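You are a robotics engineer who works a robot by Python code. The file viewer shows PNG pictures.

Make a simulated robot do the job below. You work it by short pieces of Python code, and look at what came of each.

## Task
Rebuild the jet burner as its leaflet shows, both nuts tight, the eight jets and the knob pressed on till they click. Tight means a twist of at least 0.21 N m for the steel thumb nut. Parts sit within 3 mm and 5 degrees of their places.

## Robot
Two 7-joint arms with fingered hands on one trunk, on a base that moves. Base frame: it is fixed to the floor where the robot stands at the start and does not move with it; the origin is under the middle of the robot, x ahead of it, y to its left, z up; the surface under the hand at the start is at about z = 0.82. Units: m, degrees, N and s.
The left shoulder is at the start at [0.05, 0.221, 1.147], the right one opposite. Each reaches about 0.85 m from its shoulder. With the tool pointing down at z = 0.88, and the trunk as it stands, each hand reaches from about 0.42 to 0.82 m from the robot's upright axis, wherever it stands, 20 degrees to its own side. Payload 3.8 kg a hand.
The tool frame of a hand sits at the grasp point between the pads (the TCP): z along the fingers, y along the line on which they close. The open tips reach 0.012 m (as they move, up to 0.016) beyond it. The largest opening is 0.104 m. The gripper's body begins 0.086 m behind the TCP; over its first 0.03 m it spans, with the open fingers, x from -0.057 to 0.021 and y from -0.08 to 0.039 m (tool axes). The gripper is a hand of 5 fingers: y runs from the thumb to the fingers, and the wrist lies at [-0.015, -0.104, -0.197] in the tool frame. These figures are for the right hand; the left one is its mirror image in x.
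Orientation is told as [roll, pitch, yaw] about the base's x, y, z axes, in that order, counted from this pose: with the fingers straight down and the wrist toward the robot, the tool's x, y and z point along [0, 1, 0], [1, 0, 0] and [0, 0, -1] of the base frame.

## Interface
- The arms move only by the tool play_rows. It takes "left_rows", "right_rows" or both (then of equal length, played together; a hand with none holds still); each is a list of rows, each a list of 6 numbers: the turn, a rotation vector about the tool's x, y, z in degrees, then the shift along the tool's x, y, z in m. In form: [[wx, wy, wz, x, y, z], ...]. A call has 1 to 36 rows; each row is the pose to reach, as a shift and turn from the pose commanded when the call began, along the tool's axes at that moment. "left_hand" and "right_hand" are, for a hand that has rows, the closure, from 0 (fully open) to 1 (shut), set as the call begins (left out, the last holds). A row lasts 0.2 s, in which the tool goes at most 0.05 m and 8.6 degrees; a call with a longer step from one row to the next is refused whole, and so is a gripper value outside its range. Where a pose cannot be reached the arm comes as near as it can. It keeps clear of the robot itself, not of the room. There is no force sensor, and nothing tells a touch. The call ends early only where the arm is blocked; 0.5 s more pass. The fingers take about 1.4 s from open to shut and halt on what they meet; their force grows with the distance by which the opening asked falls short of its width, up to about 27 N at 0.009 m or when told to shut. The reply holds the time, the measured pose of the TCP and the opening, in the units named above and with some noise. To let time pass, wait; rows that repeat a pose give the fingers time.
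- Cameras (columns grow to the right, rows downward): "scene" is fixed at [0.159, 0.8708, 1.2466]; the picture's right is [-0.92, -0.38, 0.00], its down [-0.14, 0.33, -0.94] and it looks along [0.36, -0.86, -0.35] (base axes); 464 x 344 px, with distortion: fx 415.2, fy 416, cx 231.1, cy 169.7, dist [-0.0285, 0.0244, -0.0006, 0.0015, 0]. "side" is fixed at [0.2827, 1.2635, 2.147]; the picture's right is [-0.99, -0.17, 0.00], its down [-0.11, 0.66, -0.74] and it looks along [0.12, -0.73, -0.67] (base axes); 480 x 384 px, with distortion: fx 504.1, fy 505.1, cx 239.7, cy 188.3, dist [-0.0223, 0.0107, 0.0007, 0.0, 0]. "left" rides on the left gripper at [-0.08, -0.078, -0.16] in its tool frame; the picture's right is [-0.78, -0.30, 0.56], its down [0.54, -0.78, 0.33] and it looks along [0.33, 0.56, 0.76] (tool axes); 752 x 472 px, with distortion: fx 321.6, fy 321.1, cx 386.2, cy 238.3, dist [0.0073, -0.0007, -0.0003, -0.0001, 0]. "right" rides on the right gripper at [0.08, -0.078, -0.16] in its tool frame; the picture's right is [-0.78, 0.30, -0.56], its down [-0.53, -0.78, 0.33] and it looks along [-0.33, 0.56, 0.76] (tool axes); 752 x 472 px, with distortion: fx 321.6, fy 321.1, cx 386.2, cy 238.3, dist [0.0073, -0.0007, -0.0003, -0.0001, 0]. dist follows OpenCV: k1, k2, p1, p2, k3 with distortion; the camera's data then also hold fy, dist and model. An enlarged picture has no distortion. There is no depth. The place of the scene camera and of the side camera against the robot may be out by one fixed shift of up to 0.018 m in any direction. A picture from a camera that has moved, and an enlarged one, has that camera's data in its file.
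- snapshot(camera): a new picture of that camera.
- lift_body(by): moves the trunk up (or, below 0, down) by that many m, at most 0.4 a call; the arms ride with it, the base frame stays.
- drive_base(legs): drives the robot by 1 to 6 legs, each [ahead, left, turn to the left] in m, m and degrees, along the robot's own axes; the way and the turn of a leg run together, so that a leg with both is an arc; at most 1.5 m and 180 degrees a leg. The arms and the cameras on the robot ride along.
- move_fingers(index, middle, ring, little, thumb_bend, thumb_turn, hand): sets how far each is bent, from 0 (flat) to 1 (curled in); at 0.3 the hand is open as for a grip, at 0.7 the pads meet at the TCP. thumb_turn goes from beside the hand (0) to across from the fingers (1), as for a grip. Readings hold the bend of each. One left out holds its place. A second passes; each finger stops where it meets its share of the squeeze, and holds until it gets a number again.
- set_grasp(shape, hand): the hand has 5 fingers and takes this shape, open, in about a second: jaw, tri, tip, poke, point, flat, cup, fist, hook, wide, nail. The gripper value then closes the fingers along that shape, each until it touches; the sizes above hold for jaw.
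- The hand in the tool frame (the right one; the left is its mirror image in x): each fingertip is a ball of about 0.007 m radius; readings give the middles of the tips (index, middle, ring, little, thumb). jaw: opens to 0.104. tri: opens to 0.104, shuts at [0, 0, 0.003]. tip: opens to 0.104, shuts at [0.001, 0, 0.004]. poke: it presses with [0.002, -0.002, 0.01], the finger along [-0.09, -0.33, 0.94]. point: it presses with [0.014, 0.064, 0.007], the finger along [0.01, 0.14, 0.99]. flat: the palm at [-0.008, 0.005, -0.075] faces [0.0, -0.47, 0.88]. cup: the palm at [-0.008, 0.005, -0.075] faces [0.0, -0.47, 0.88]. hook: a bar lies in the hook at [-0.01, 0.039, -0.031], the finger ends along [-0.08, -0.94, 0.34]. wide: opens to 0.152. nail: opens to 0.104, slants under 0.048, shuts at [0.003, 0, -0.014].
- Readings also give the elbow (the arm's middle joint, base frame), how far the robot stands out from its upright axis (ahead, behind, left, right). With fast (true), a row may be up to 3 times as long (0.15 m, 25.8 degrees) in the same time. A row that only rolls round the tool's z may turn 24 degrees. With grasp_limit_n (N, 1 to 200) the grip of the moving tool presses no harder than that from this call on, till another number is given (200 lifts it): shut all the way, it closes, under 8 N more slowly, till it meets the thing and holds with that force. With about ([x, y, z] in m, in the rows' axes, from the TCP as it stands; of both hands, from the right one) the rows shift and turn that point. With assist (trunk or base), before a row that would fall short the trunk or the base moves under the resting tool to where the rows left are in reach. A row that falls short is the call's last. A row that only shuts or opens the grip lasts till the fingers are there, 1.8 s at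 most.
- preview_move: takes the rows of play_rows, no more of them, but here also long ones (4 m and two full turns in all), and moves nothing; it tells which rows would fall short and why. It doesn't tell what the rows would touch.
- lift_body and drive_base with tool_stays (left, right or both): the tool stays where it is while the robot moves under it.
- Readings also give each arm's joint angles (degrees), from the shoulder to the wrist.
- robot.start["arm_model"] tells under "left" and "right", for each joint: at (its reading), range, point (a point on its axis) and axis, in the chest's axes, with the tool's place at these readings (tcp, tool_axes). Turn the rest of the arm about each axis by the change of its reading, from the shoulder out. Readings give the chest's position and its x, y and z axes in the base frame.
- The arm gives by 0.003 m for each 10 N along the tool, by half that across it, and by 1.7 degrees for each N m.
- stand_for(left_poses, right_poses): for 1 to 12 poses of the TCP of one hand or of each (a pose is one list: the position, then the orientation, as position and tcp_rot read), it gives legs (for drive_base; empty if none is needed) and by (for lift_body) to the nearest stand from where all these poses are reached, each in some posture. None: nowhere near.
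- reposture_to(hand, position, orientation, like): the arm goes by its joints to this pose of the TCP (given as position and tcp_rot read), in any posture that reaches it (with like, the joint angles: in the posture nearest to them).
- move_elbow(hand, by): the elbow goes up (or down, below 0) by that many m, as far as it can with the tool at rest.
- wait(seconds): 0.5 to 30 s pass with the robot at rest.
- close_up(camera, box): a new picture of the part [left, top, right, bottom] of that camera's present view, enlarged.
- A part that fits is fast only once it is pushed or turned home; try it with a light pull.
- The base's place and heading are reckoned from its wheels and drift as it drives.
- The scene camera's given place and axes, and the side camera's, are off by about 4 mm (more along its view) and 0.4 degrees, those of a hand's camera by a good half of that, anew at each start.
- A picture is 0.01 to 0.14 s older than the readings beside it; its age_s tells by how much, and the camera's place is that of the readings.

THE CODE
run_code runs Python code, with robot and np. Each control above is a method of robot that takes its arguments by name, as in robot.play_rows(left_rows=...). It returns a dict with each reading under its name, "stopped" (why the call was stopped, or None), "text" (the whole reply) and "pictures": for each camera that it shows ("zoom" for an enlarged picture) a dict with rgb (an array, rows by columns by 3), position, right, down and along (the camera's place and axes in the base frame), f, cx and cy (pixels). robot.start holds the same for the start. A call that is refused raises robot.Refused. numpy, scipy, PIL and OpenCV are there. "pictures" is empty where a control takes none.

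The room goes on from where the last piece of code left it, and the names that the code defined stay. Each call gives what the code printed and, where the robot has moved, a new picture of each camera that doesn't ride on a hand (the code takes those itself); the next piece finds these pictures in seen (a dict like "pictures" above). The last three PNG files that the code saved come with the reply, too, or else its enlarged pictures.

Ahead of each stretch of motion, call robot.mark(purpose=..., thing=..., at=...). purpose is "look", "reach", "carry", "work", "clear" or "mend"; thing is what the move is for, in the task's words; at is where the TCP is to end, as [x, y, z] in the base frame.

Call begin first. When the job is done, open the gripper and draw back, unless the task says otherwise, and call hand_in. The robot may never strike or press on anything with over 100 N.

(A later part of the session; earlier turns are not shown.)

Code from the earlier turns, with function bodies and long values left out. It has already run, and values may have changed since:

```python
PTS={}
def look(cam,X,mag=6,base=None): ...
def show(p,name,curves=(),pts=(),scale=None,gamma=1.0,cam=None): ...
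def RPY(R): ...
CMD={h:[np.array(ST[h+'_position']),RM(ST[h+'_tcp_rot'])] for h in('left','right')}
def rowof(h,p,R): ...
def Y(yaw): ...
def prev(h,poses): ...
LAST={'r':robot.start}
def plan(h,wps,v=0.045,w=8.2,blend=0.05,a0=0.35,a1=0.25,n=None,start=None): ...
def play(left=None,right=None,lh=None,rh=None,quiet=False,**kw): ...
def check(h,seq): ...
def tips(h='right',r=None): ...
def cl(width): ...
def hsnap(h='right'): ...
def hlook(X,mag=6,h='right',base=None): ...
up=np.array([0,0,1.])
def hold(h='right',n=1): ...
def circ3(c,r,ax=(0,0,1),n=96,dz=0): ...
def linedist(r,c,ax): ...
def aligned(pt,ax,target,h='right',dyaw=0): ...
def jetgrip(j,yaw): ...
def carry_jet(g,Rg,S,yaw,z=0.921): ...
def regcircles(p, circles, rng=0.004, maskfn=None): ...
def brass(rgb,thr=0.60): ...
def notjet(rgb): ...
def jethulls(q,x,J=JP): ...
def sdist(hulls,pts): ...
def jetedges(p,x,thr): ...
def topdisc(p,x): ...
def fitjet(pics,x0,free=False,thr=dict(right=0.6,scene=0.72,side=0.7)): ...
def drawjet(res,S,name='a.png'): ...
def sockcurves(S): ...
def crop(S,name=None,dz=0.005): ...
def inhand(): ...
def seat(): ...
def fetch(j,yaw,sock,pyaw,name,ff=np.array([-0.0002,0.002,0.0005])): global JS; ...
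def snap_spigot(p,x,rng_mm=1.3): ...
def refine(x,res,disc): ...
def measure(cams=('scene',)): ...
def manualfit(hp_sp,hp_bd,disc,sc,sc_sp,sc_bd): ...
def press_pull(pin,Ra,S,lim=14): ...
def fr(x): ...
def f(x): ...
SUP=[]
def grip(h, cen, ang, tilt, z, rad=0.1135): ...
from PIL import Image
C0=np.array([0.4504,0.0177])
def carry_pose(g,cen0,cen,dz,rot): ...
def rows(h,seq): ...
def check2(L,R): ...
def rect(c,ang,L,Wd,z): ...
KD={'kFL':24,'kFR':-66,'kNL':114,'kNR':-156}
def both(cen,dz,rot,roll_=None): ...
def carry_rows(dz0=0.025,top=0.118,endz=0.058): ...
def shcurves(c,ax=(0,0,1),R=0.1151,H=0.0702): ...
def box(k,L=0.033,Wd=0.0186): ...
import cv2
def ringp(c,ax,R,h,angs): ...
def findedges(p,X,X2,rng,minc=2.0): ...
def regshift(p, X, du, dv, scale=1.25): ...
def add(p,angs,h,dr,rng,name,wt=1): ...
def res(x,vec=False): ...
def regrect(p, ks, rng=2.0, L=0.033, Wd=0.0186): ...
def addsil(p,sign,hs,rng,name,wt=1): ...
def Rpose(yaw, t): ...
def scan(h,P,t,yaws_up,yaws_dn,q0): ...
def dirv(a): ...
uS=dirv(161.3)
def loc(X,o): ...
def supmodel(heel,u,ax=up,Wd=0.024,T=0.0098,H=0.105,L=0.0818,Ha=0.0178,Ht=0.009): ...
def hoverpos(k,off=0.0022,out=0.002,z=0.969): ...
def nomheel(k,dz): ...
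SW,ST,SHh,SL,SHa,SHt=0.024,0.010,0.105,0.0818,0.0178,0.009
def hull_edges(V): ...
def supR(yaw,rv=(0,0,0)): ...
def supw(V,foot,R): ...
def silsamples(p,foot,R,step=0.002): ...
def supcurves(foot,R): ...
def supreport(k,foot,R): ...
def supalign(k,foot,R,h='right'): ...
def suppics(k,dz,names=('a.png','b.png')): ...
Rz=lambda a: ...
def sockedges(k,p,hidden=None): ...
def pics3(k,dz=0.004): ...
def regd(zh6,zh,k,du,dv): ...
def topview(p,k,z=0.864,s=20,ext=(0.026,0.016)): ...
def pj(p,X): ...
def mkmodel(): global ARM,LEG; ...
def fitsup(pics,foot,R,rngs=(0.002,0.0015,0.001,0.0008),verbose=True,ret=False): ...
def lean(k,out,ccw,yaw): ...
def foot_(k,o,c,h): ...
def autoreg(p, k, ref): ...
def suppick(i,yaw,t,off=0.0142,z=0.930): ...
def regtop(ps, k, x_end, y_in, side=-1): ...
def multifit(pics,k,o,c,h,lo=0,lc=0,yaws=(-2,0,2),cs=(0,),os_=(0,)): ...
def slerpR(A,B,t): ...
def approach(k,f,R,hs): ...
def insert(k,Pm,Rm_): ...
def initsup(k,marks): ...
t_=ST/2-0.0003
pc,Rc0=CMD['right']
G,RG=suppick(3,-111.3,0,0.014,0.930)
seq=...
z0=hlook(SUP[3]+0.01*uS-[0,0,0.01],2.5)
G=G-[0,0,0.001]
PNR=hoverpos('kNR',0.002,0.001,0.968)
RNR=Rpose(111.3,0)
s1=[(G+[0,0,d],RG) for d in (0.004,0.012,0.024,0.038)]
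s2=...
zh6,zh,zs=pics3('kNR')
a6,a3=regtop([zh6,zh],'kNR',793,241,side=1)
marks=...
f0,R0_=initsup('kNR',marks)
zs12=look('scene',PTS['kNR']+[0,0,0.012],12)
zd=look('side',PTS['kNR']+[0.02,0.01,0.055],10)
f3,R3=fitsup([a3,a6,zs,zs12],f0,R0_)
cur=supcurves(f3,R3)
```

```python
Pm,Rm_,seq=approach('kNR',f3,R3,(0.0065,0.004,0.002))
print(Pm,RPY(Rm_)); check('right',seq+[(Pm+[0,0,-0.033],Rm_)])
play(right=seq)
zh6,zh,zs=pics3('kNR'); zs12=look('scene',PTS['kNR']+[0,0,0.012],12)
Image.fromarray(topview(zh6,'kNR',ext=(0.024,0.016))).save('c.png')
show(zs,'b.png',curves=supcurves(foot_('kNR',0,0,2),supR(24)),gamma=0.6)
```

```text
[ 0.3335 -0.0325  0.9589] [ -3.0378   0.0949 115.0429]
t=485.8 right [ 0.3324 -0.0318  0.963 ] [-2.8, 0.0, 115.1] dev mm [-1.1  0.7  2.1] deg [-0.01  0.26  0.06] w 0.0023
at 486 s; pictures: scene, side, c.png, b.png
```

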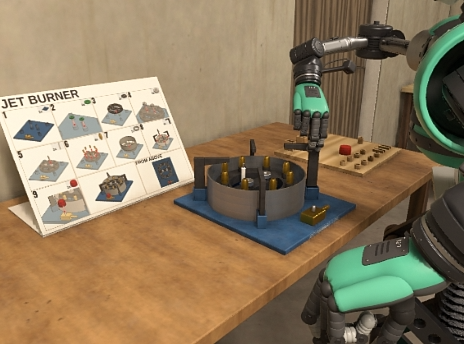

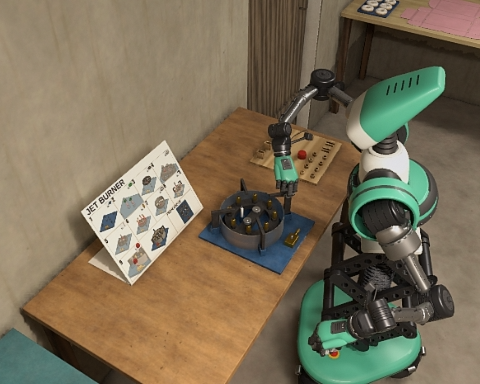

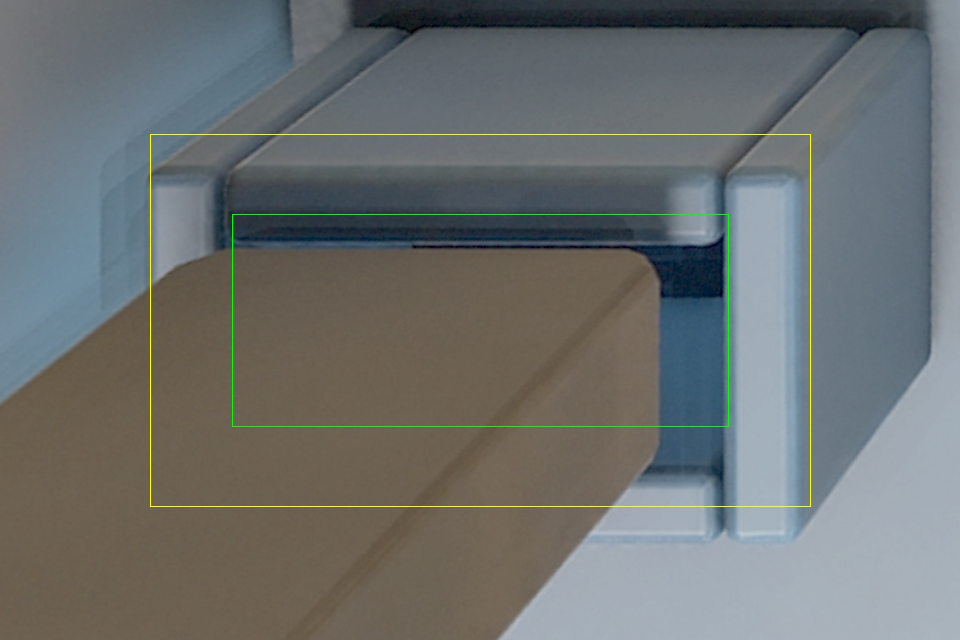

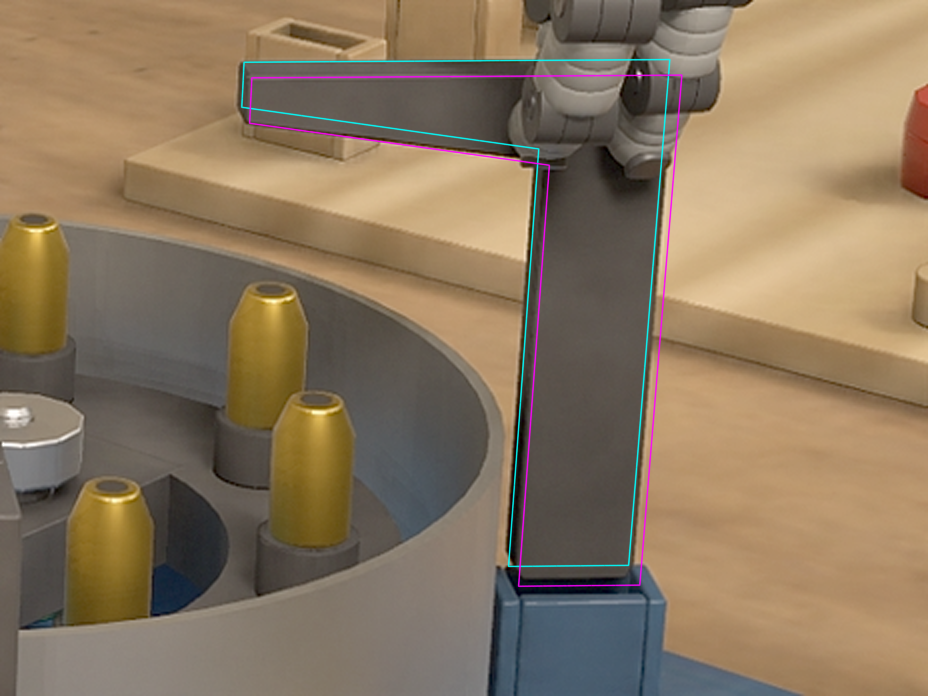

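```python
a6,a3=regtop([zh6,zh],'kNR',805,245,side=1)
f3,R3=multifit([a3,a6,zs,zs12],'kNR',-0.7,1.3,2,0,0,yaws=(-0.7,0,0.7))
d=f3-PTS['kNR']; u_=dirv(-156); v_=np.cross(up,u_)
assert abs(d@v_)<0.0025 and abs(d@u_)<0.002 and d[2]>0.001
Pm=CMD['right'][0]-d; Rm_=CMD['right'][1]
play(right=[(Pm+[0,0,0.0012],Rm_)])
zh6,zh,zs=pics3('kNR'); zs12=look('scene',PTS['kNR']+[0,0,0.012],12)
Image.fromarray(topview(zh6,'kNR',ext=(0.024,0.016))).save('c.png')
show(zs12,'b.png',curves=box('kNR')[:2],gamma=0.6)
```

```text
fit [(119, 0.03), (108, 0.03), (190, 0.09), (67, 0.04)] [0.13 0.13 0.03 0.05]
kNR foot: out -0.6  ccw 2.2  above mouth 2.2 mm; top leans out -0.16 ccw -0.47 deg; yaw err -0.03
t=486.5 right [ 0.332  -0.0308  0.9622] [-2.8, 0.0, 115.0] dev mm [-0.1  0.   2.4] deg [-0.01  0.26 -0.04] w 0.0027
at 486 s; pictures: scene, side, c.png, b.png
```

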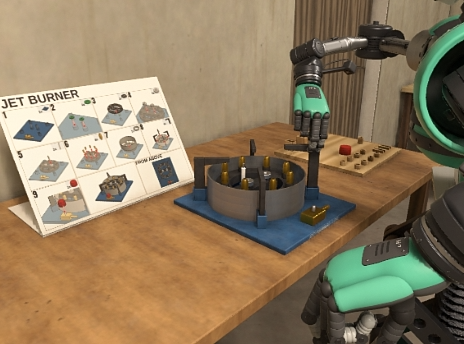

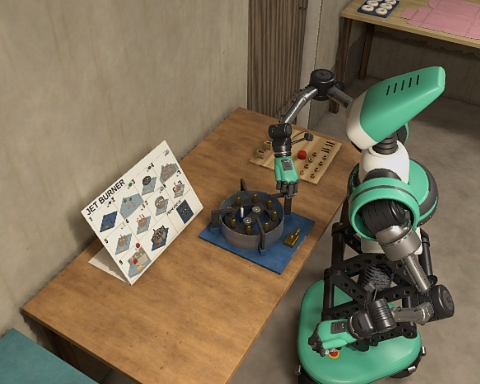

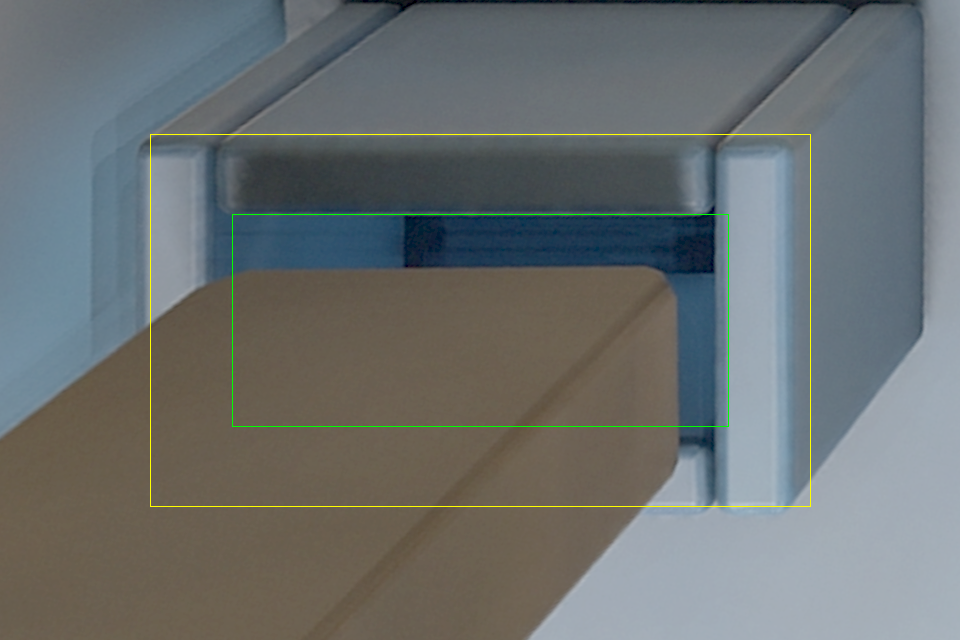

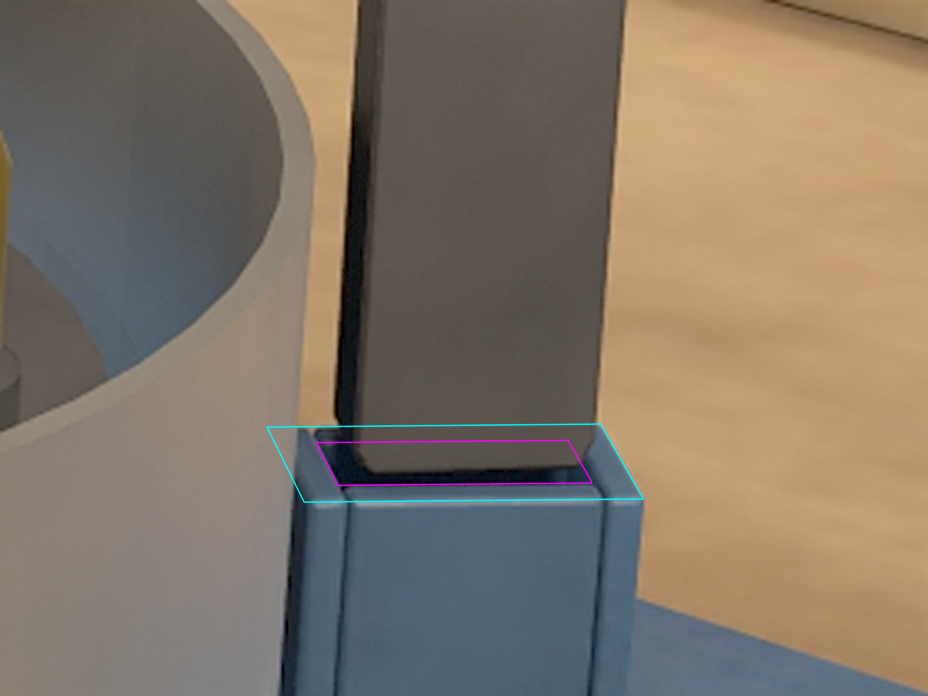

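```python
Pm=Pm+0.0011*v_-0.0002*u_
play(right=[(Pm+[0,0,0.0008],Rm_)])
zh6=hlook(PTS['kNR']+[0,0,0.004],7); zs12=look('scene',PTS['kNR']+[0,0,0.012],12)
Image.fromarray(topview(zh6,'kNR',ext=(0.024,0.016))).save('c.png')
show(zs12,'b.png',curves=box('kNR')[:2],gamma=0.6)
```

```text
t=486.9 right [ 0.3328 -0.0308  0.962 ] [-2.8, 0.0, 115.1] dev mm [0.1 0.9 2.6] deg [-0.01  0.26  0.06] w 0.0027
at 487 s; pictures: scene, side, c.png, b.png
```

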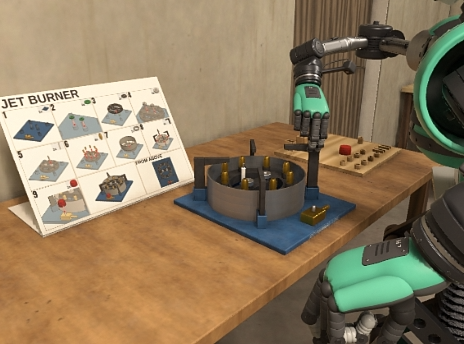

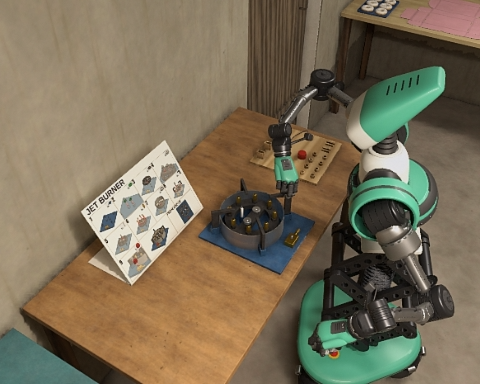

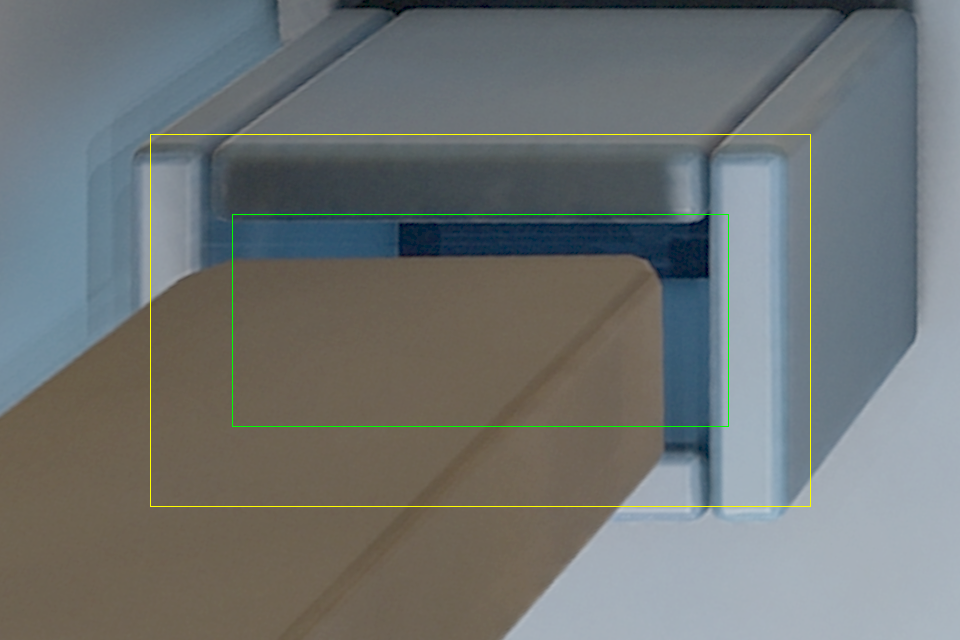

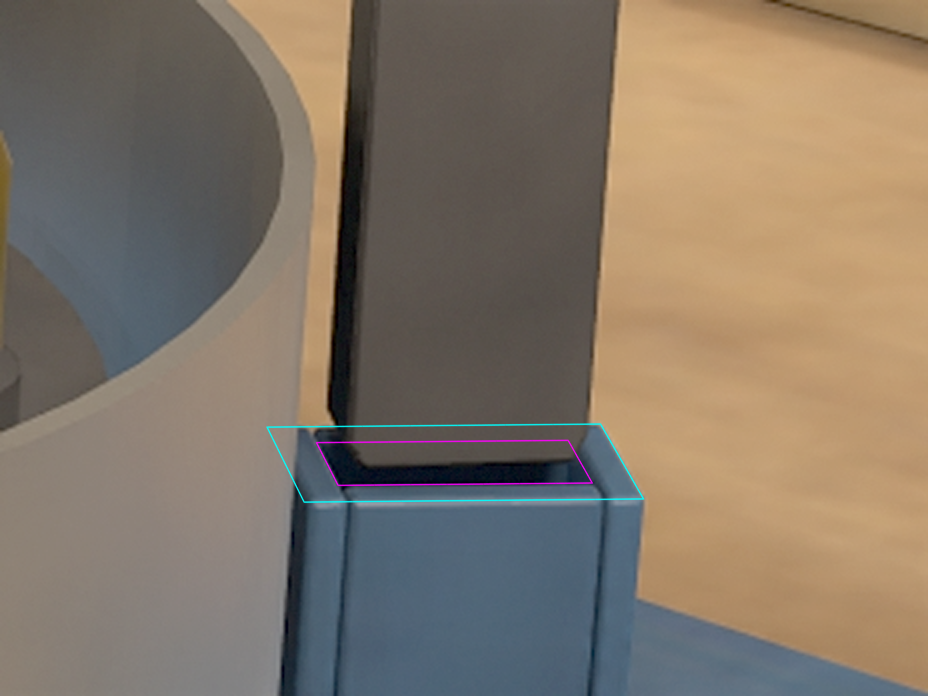

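```python
Pm=Pm+0.0003*v_
insert('kNR',Pm,Rm_)
cur=supcurves(foot_('kNR',0,0,-30),supR(24))
zs=look('scene',PTS['kNR']+[0.02,0.01,0.035],6); show(zs,'b.png',curves=cur,gamma=0.6)
zd=look('side',PTS['kNR']+[0.02,0.01,0.04],10); show(zd,'c.png',curves=cur,gamma=0.6)
```

```text
t=488.0 right [ 0.3326 -0.0302  0.9546] [-2.8, 0.0, 115.0] dev mm [-0.2  1.8  3. ] deg [-0.01  0.26 -0.04] w 0.0027
short by 0.4
t=489.4 right [ 0.3323 -0.0306  0.93  ] [-2.8, 0.0, 115.0] dev mm [-0.5  1.4  3.4] deg [-0.01  0.26 -0.04] w 0.0028
at 489 s; pictures: scene, side, b.png, c.png
```

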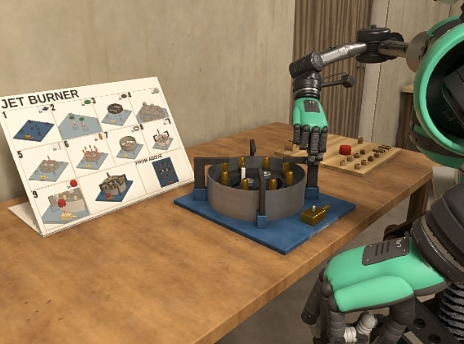

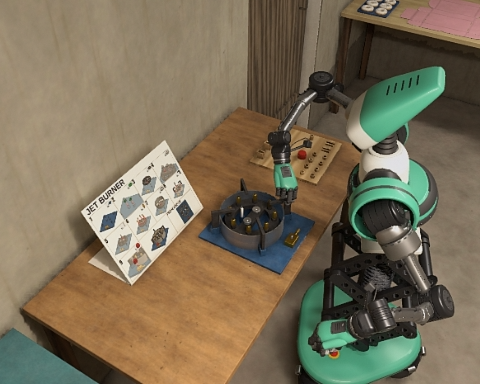

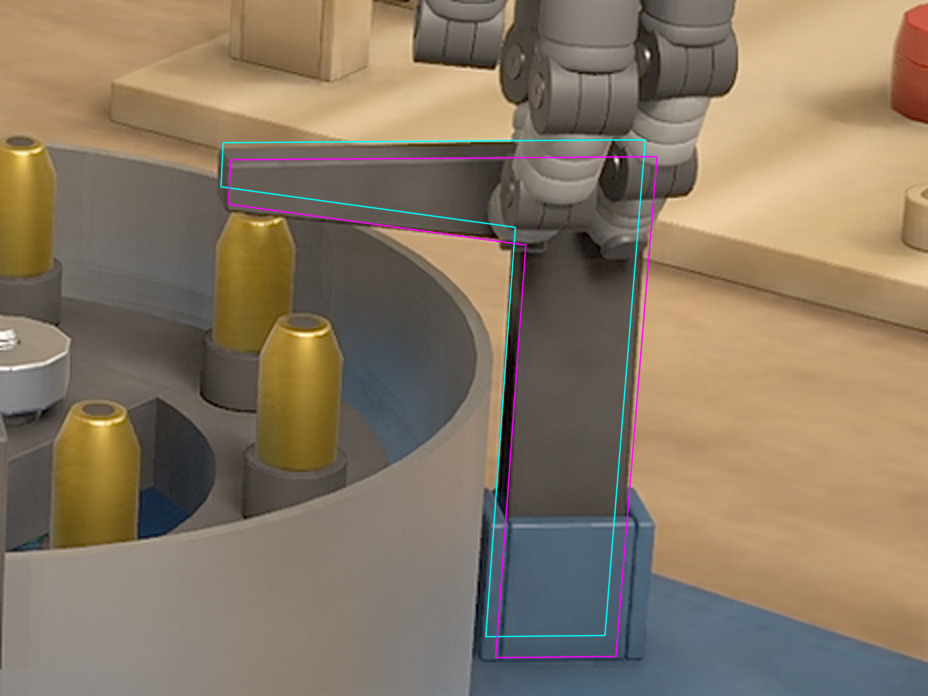

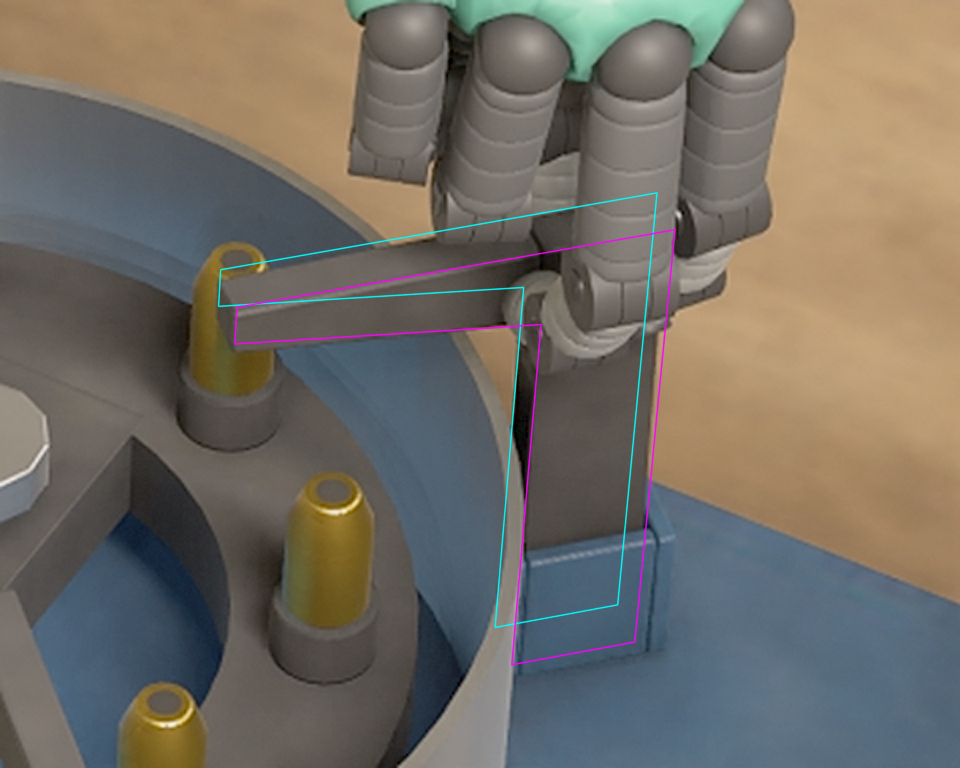

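```python
K=PTS['knob']; SPN=PTS['spin']
kc=[circ3(K,0.016),circ3(K-[0,0,0.012],0.018),circ3(K-[0,0,0.025],0.017)]
zk=look('scene',K-[0,0,0.012],16); show(zk,'a.png',curves=kc,gamma=0.8)
zp=look('scene',SPN-[0,0,0.008],14); show(zp,'b.png',curves=[circ3(SPN,0.003),circ3(np.array([SPN[0],SPN[1],0.857]),0.004)],gamma=0.8)
zkd=look('side',K-[0,0,0.012],20); show(zkd,'c.png',curves=kc,gamma=0.8)
```

```text
at 489 s; pictures: a.png, b.png, c.png
```

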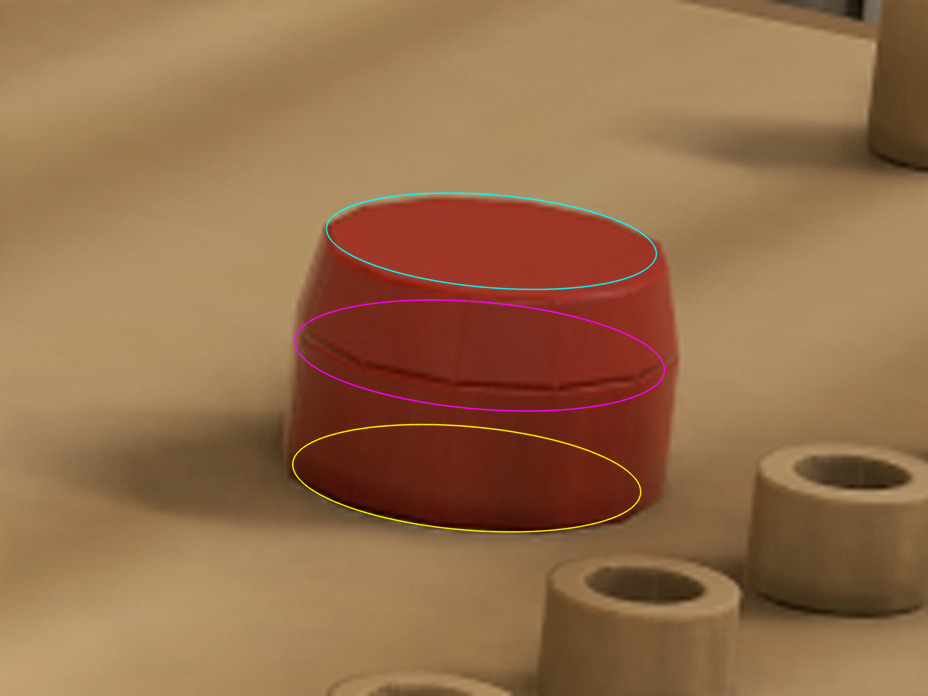

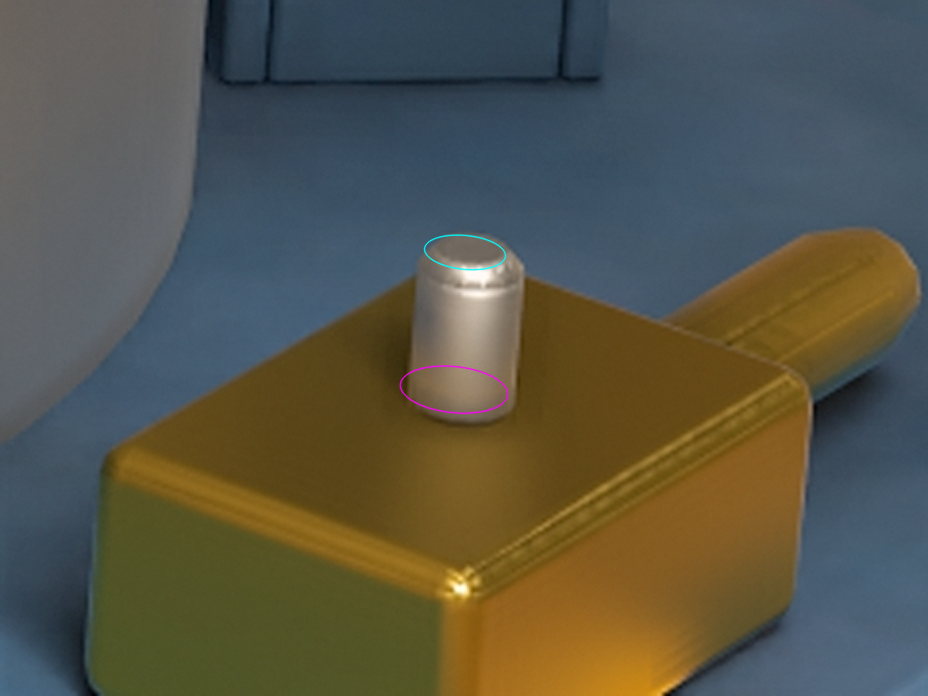

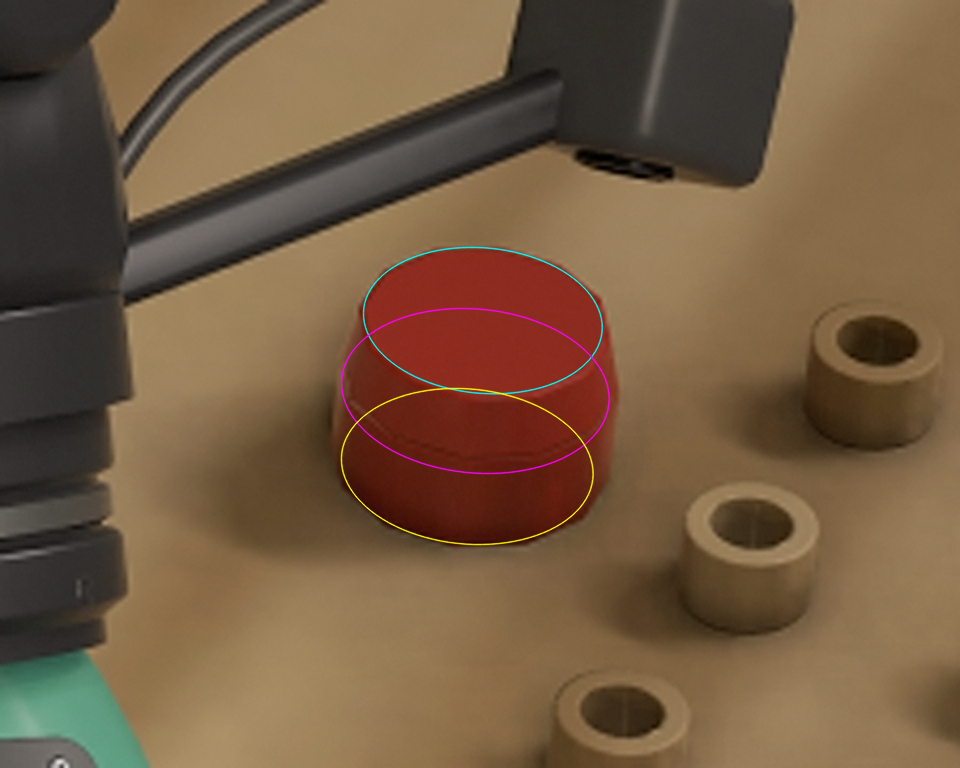

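```python
pc,Rc0=CMD['right']
K=np.array([0.3019,-0.4105,0.858]); GK=np.array([K[0],K[1],0.8505]); RK=Y(90)
SP_=np.array([SPN[0]-0.0003,SPN[1],0.868])
seq=plan('right',[(pc+[0,0,0.055],Rc0,0.025),(np.array([0.345,-0.22,0.975]),Y(102),0.1),(GK+[0,0,0.085],RK,0.05),(GK+[0,0,0.030],RK)])
r=robot.preview_move(right_rows=[rowof('right',*a) for a in seq]); print(r['text'].split('\n')[0]); assert 'every row is in reach' in r['text']
back=[(GK,RK),(GK+[0,0,0.1],RK),(np.array([0.335,-0.22,0.985]),Y(102)),(np.array([0.30,-0.03,0.985]),Y(110)),(np.array([SP_[0],SP_[1],0.96]),Y(110)),(np.array([SP_[0],SP_[1],0.862]),Y(110))]
print(prev('right',seq[::3]+back)['text'].split('\n')[0])
robot.mark(purpose='clear',thing='fourth pan support',at=[float(x) for x in pc])
play(right=hold('right',1),rh=cl(0.030))
robot.mark(purpose='reach',thing='knob',at=[float(x) for x in GK])
play(right=seq,rh=cl(0.054))
def knobcurves(b,ax=up):
    ax=np.array(ax,float)/np.linalg.norm(ax)
    return [circ3(b+0.024*ax,0.0165,ax),circ3(b+0.015*ax,0.0187,ax),circ3(b,0.0187,ax)]
KB=np.array([K[0],K[1],0.8338])
z0=hlook(K,2.5); show(z0,'a.png',curves=knobcurves(KB),pts=tips('right'),gamma=0.7)
zk=look('scene',K+[0,0,0.005],10); show(zk,'b.png',curves=knobcurves(KB),pts=tips('right'),gamma=0.8)
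cur=sum([supcurves(foot_(k,0,0,-30),supR(KD[k]+180)) for k in KD],[])
zd=look('side',np.array([C0[0],C0[1],0.89]),4.5); show(zd,'c.png',curves=cur,gamma=0.7)
```

```text
every row is in reach
every row is in reach
t=491.1 right [ 0.3331 -0.0308  0.9289] [-3.0, 0.0, 114.9] dev mm [0.3 1.2 2.3] deg [ 0.07  0.07 -0.14] w 0.0304
t=494.1 right [ 0.3012 -0.4098  0.8818] [0.0, 0.0, 90.3] dev mm [-0.7  0.7  1.3] deg [0.  0.  0.3] w 0.0537
at 494 s; pictures: scene, side, a.png, b.png, c.png
```

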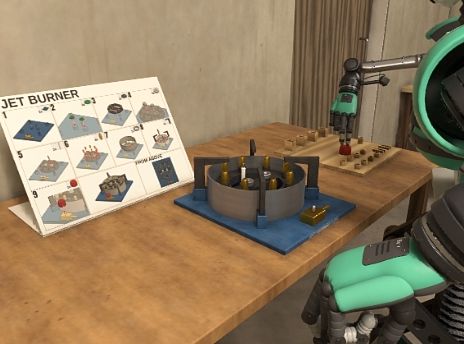

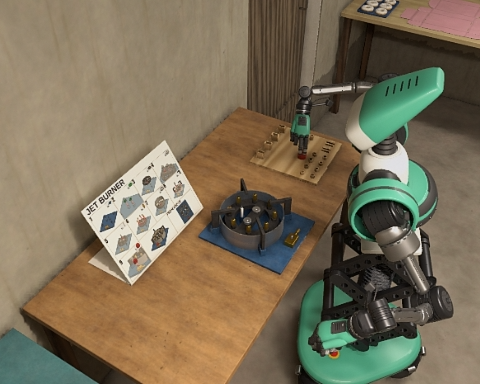

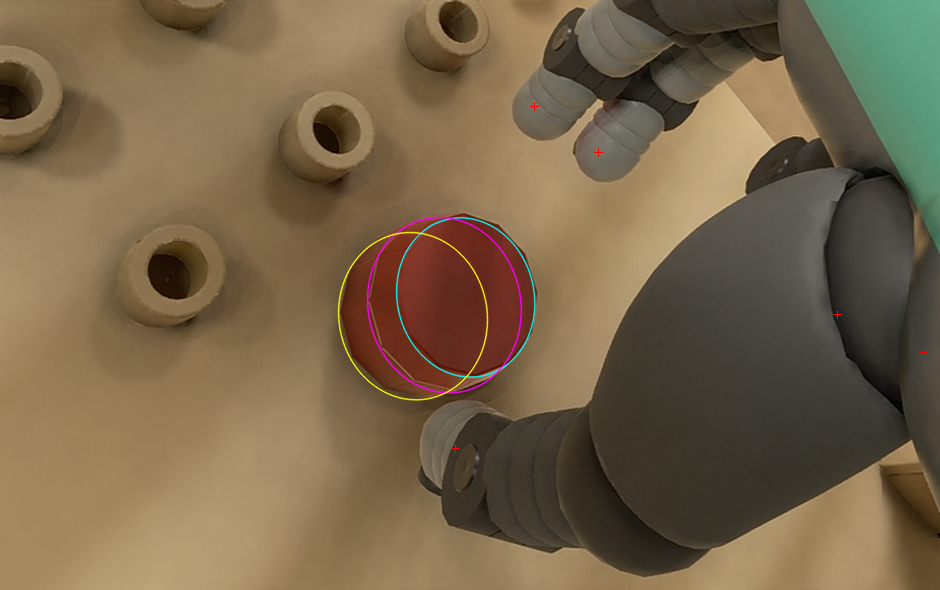

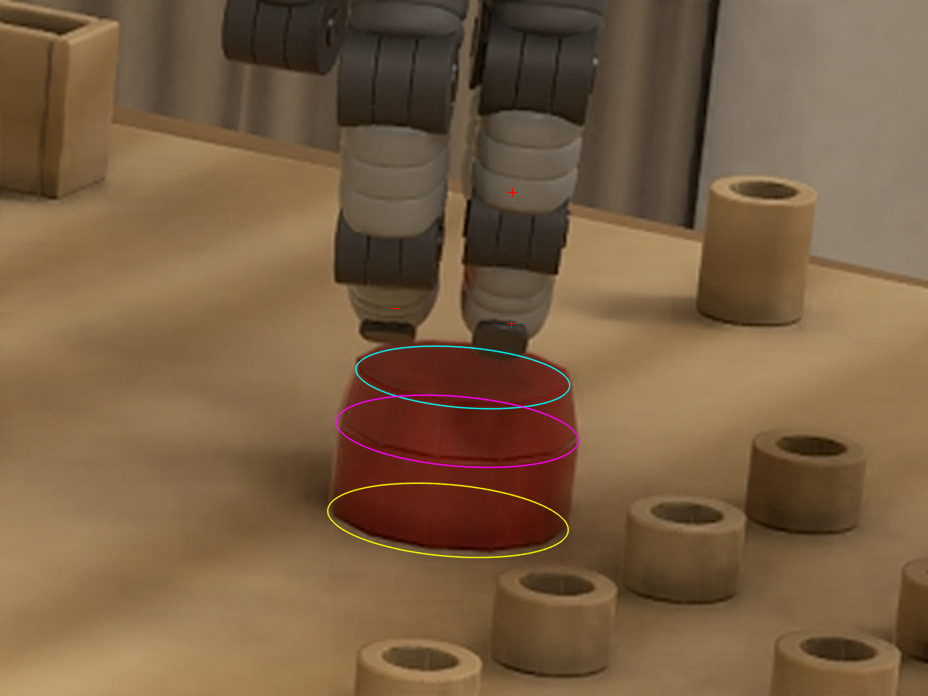

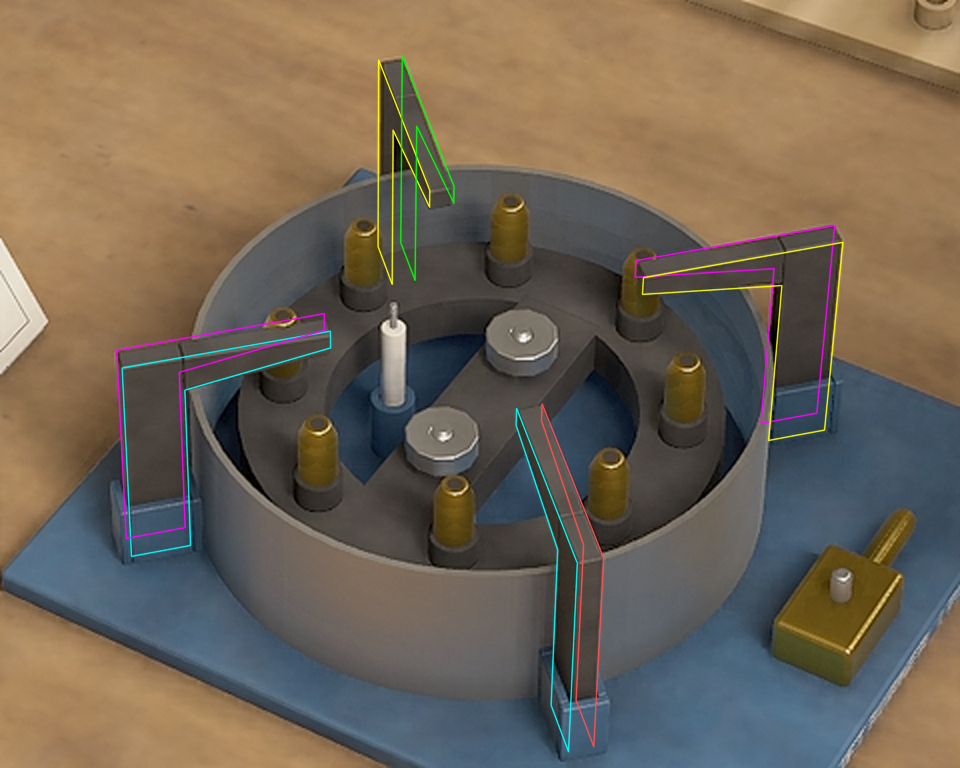

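```python
play(right=plan('right',[(GK,RK)],v=0.016))
play(right=hold('right',1),rh=1.0,grasp_limit_n=16)
print(LAST['r']['right_fingertips'])
assert 0.026<LAST['r']['right_width']<0.042
zk=look('scene',K+[0,0,0.0],12); show(zk,'c.png',curves=knobcurves(KB),gamma=0.8)
HK=np.array([SP_[0],SP_[1],0.8505+0.8735-0.8338])
seq=plan('right',[(GK+[0,0,0.07],RK,0.045),(np.array([0.335,-0.20,0.985]),Y(103),0.08),(np.array([HK[0],HK[1],0.985]),Y(110),0.04),(HK,Y(110))],a0=0.25,a1=0.18,v=0.042)
r=robot.preview_move(right_rows=[rowof('right',*a) for a in seq]); print(len(seq),r['text'].split('\n')[0]); assert 'every row is in reach' in r['text']
robot.mark(purpose='carry',thing='knob',at=[float(SP_[0]),float(SP_[1]),0.873])
play(right=seq)
kb=np.array([SP_[0],SP_[1],0.8735])
spc=[circ3(SP_,0.0028),circ3(SP_-[0,0,0.012],0.004)]
zh=hlook(SP_+[0,0,0.005],4); show(zh,'a.png',curves=knobcurves(kb)+spc,gamma=0.7)
zs=look('scene',SP_+[0,0,0.008],11); show(zs,'b.png',curves=knobcurves(kb)+spc,gamma=0.8)
```

```text
t=495.6 right [ 0.3017 -0.4089  0.8517] [-0.1, 0.0, 90.3] dev mm [-0.2  1.6  1.2] deg [ 0.  -0.1  0.3] w 0.0537
t=497.3 right [ 0.3018 -0.4091  0.8518] [-0.1, 0.0, 90.3] dev mm [-0.1  1.4  1.3] deg [ 0.  -0.1  0.3] w 0.0303
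[[0.0086, 0.0208, 0.0037], [-0.0087, 0.0216, 0.0029], [-0.025, -0.0073, -0.0598], [-0.0362, -0.0081, -0.0657], [-0.0007, -0.0233, 0.0028]]
19 every row is in reach
t=501.5 right [0.2997 0.0755 0.8901] [0.0, -0.2, 110.1] dev mm [-1.8  1.1 -0.1] deg [0.19 0.07 0.1 ] w 0.0293
at 502 s; pictures: scene, side, c.png, a.png, b.png
```

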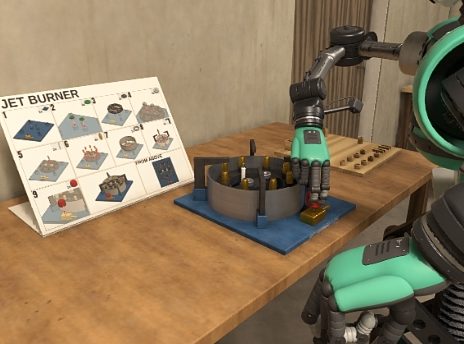

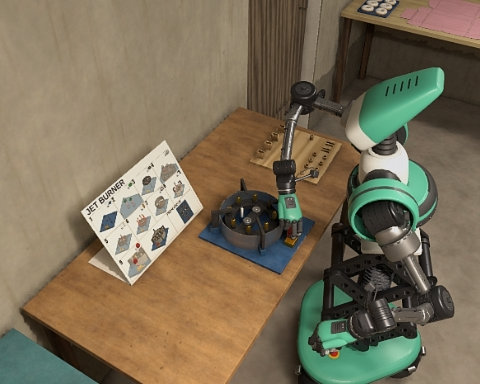

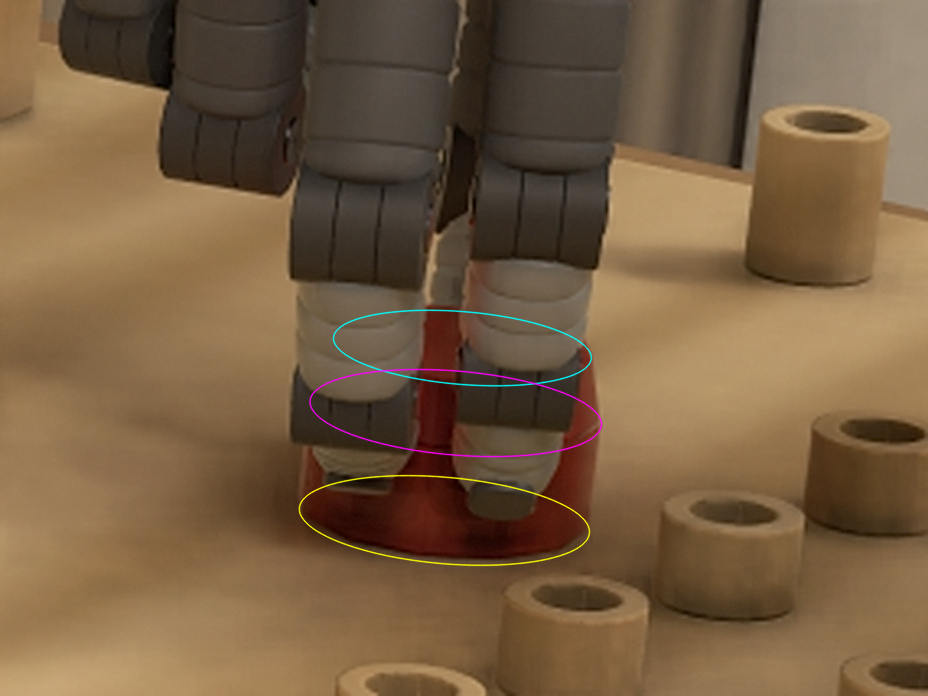

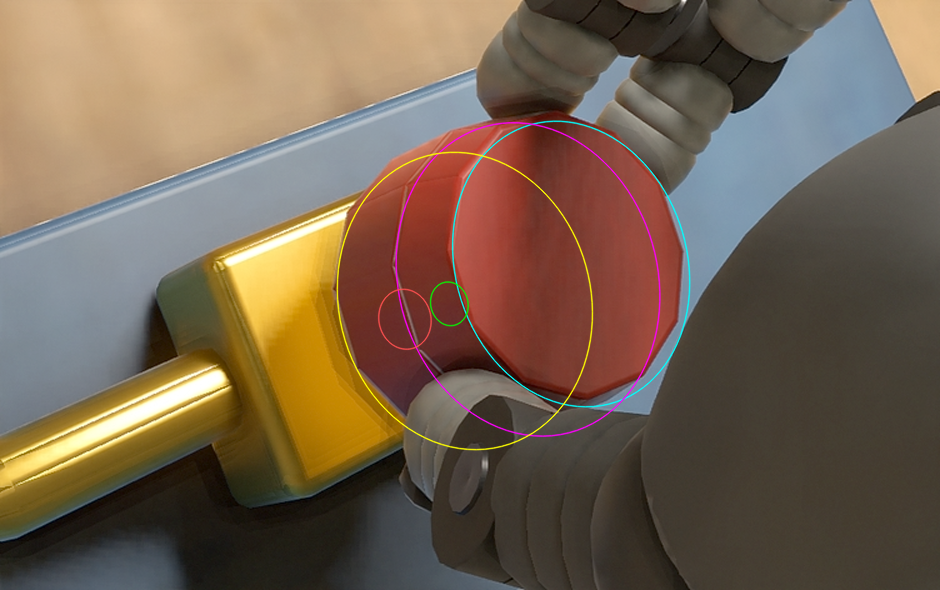

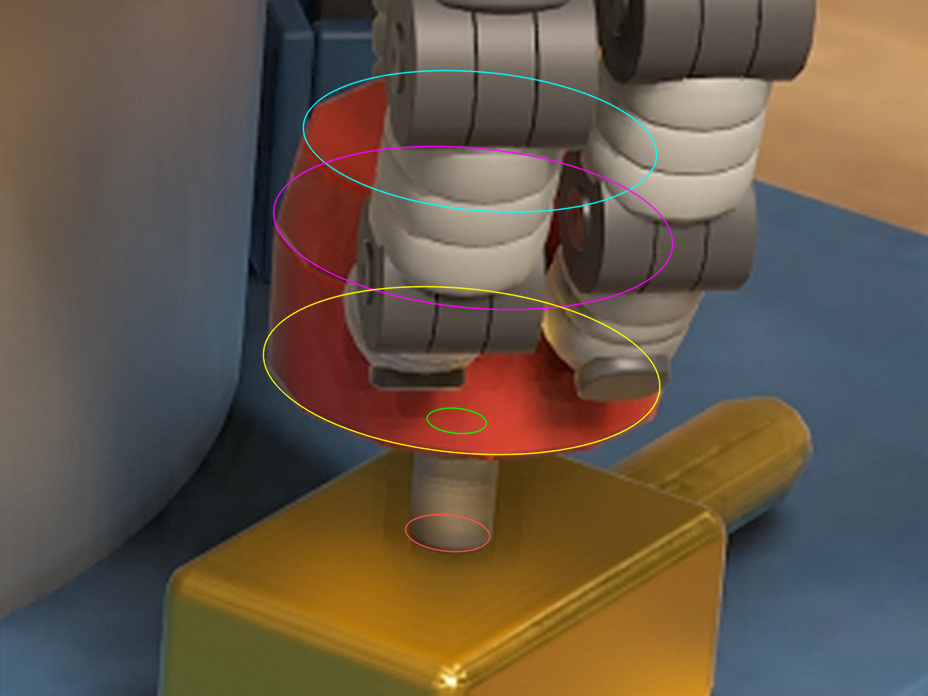

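```python
def flat(p,c,z,ang=69,s=12,ext=(0.04,0.032),g=0.7):
    u=dirv(ang); v=np.cross(up,u)
    a=np.arange(-ext[0],ext[0],0.001/s); b=np.arange(ext[1],-ext[1],-0.001/s)
    A,B=np.meshgrid(a,b); X=np.array([c[0],c[1],z])+A[...,None]*u+B[...,None]*v
    U=pj(p,X.reshape(-1,3)).reshape(*A.shape,2).astype(np.float32)
    im=cv2.remap(p['rgb'],U[...,0],U[...,1],cv2.INTER_CUBIC); im=(255*(im/255.)**g).astype(np.uint8).copy()
    H_,W_=im.shape[:2]
    for k in range(-40,41,10):
        x=int(round(W_/2+k*s)); y=int(round(H_/2+k*s))
        cv2.line(im,(x,0),(x,H_),(0,255,255) if k==0 else (90,160,160),1); cv2.line(im,(0,y),(W_,y),(0,255,255) if k==0 else (90,160,160),1)
    return im
Image.fromarray(flat(zp,SP_,0.856)).save('a.png')
Image.fromarray(flat(zh,SP_,0.856)).save('b.png')
pH=hsnap('right'); show(pH,'c.png',curves=box('kNR')+box('kNL')+spc+[circ3(np.array([C0[0],C0[1],0.834]),0.1148)],gamma=0.7)
```

```text
at 502 s; pictures: a.png, b.png, c.png
```

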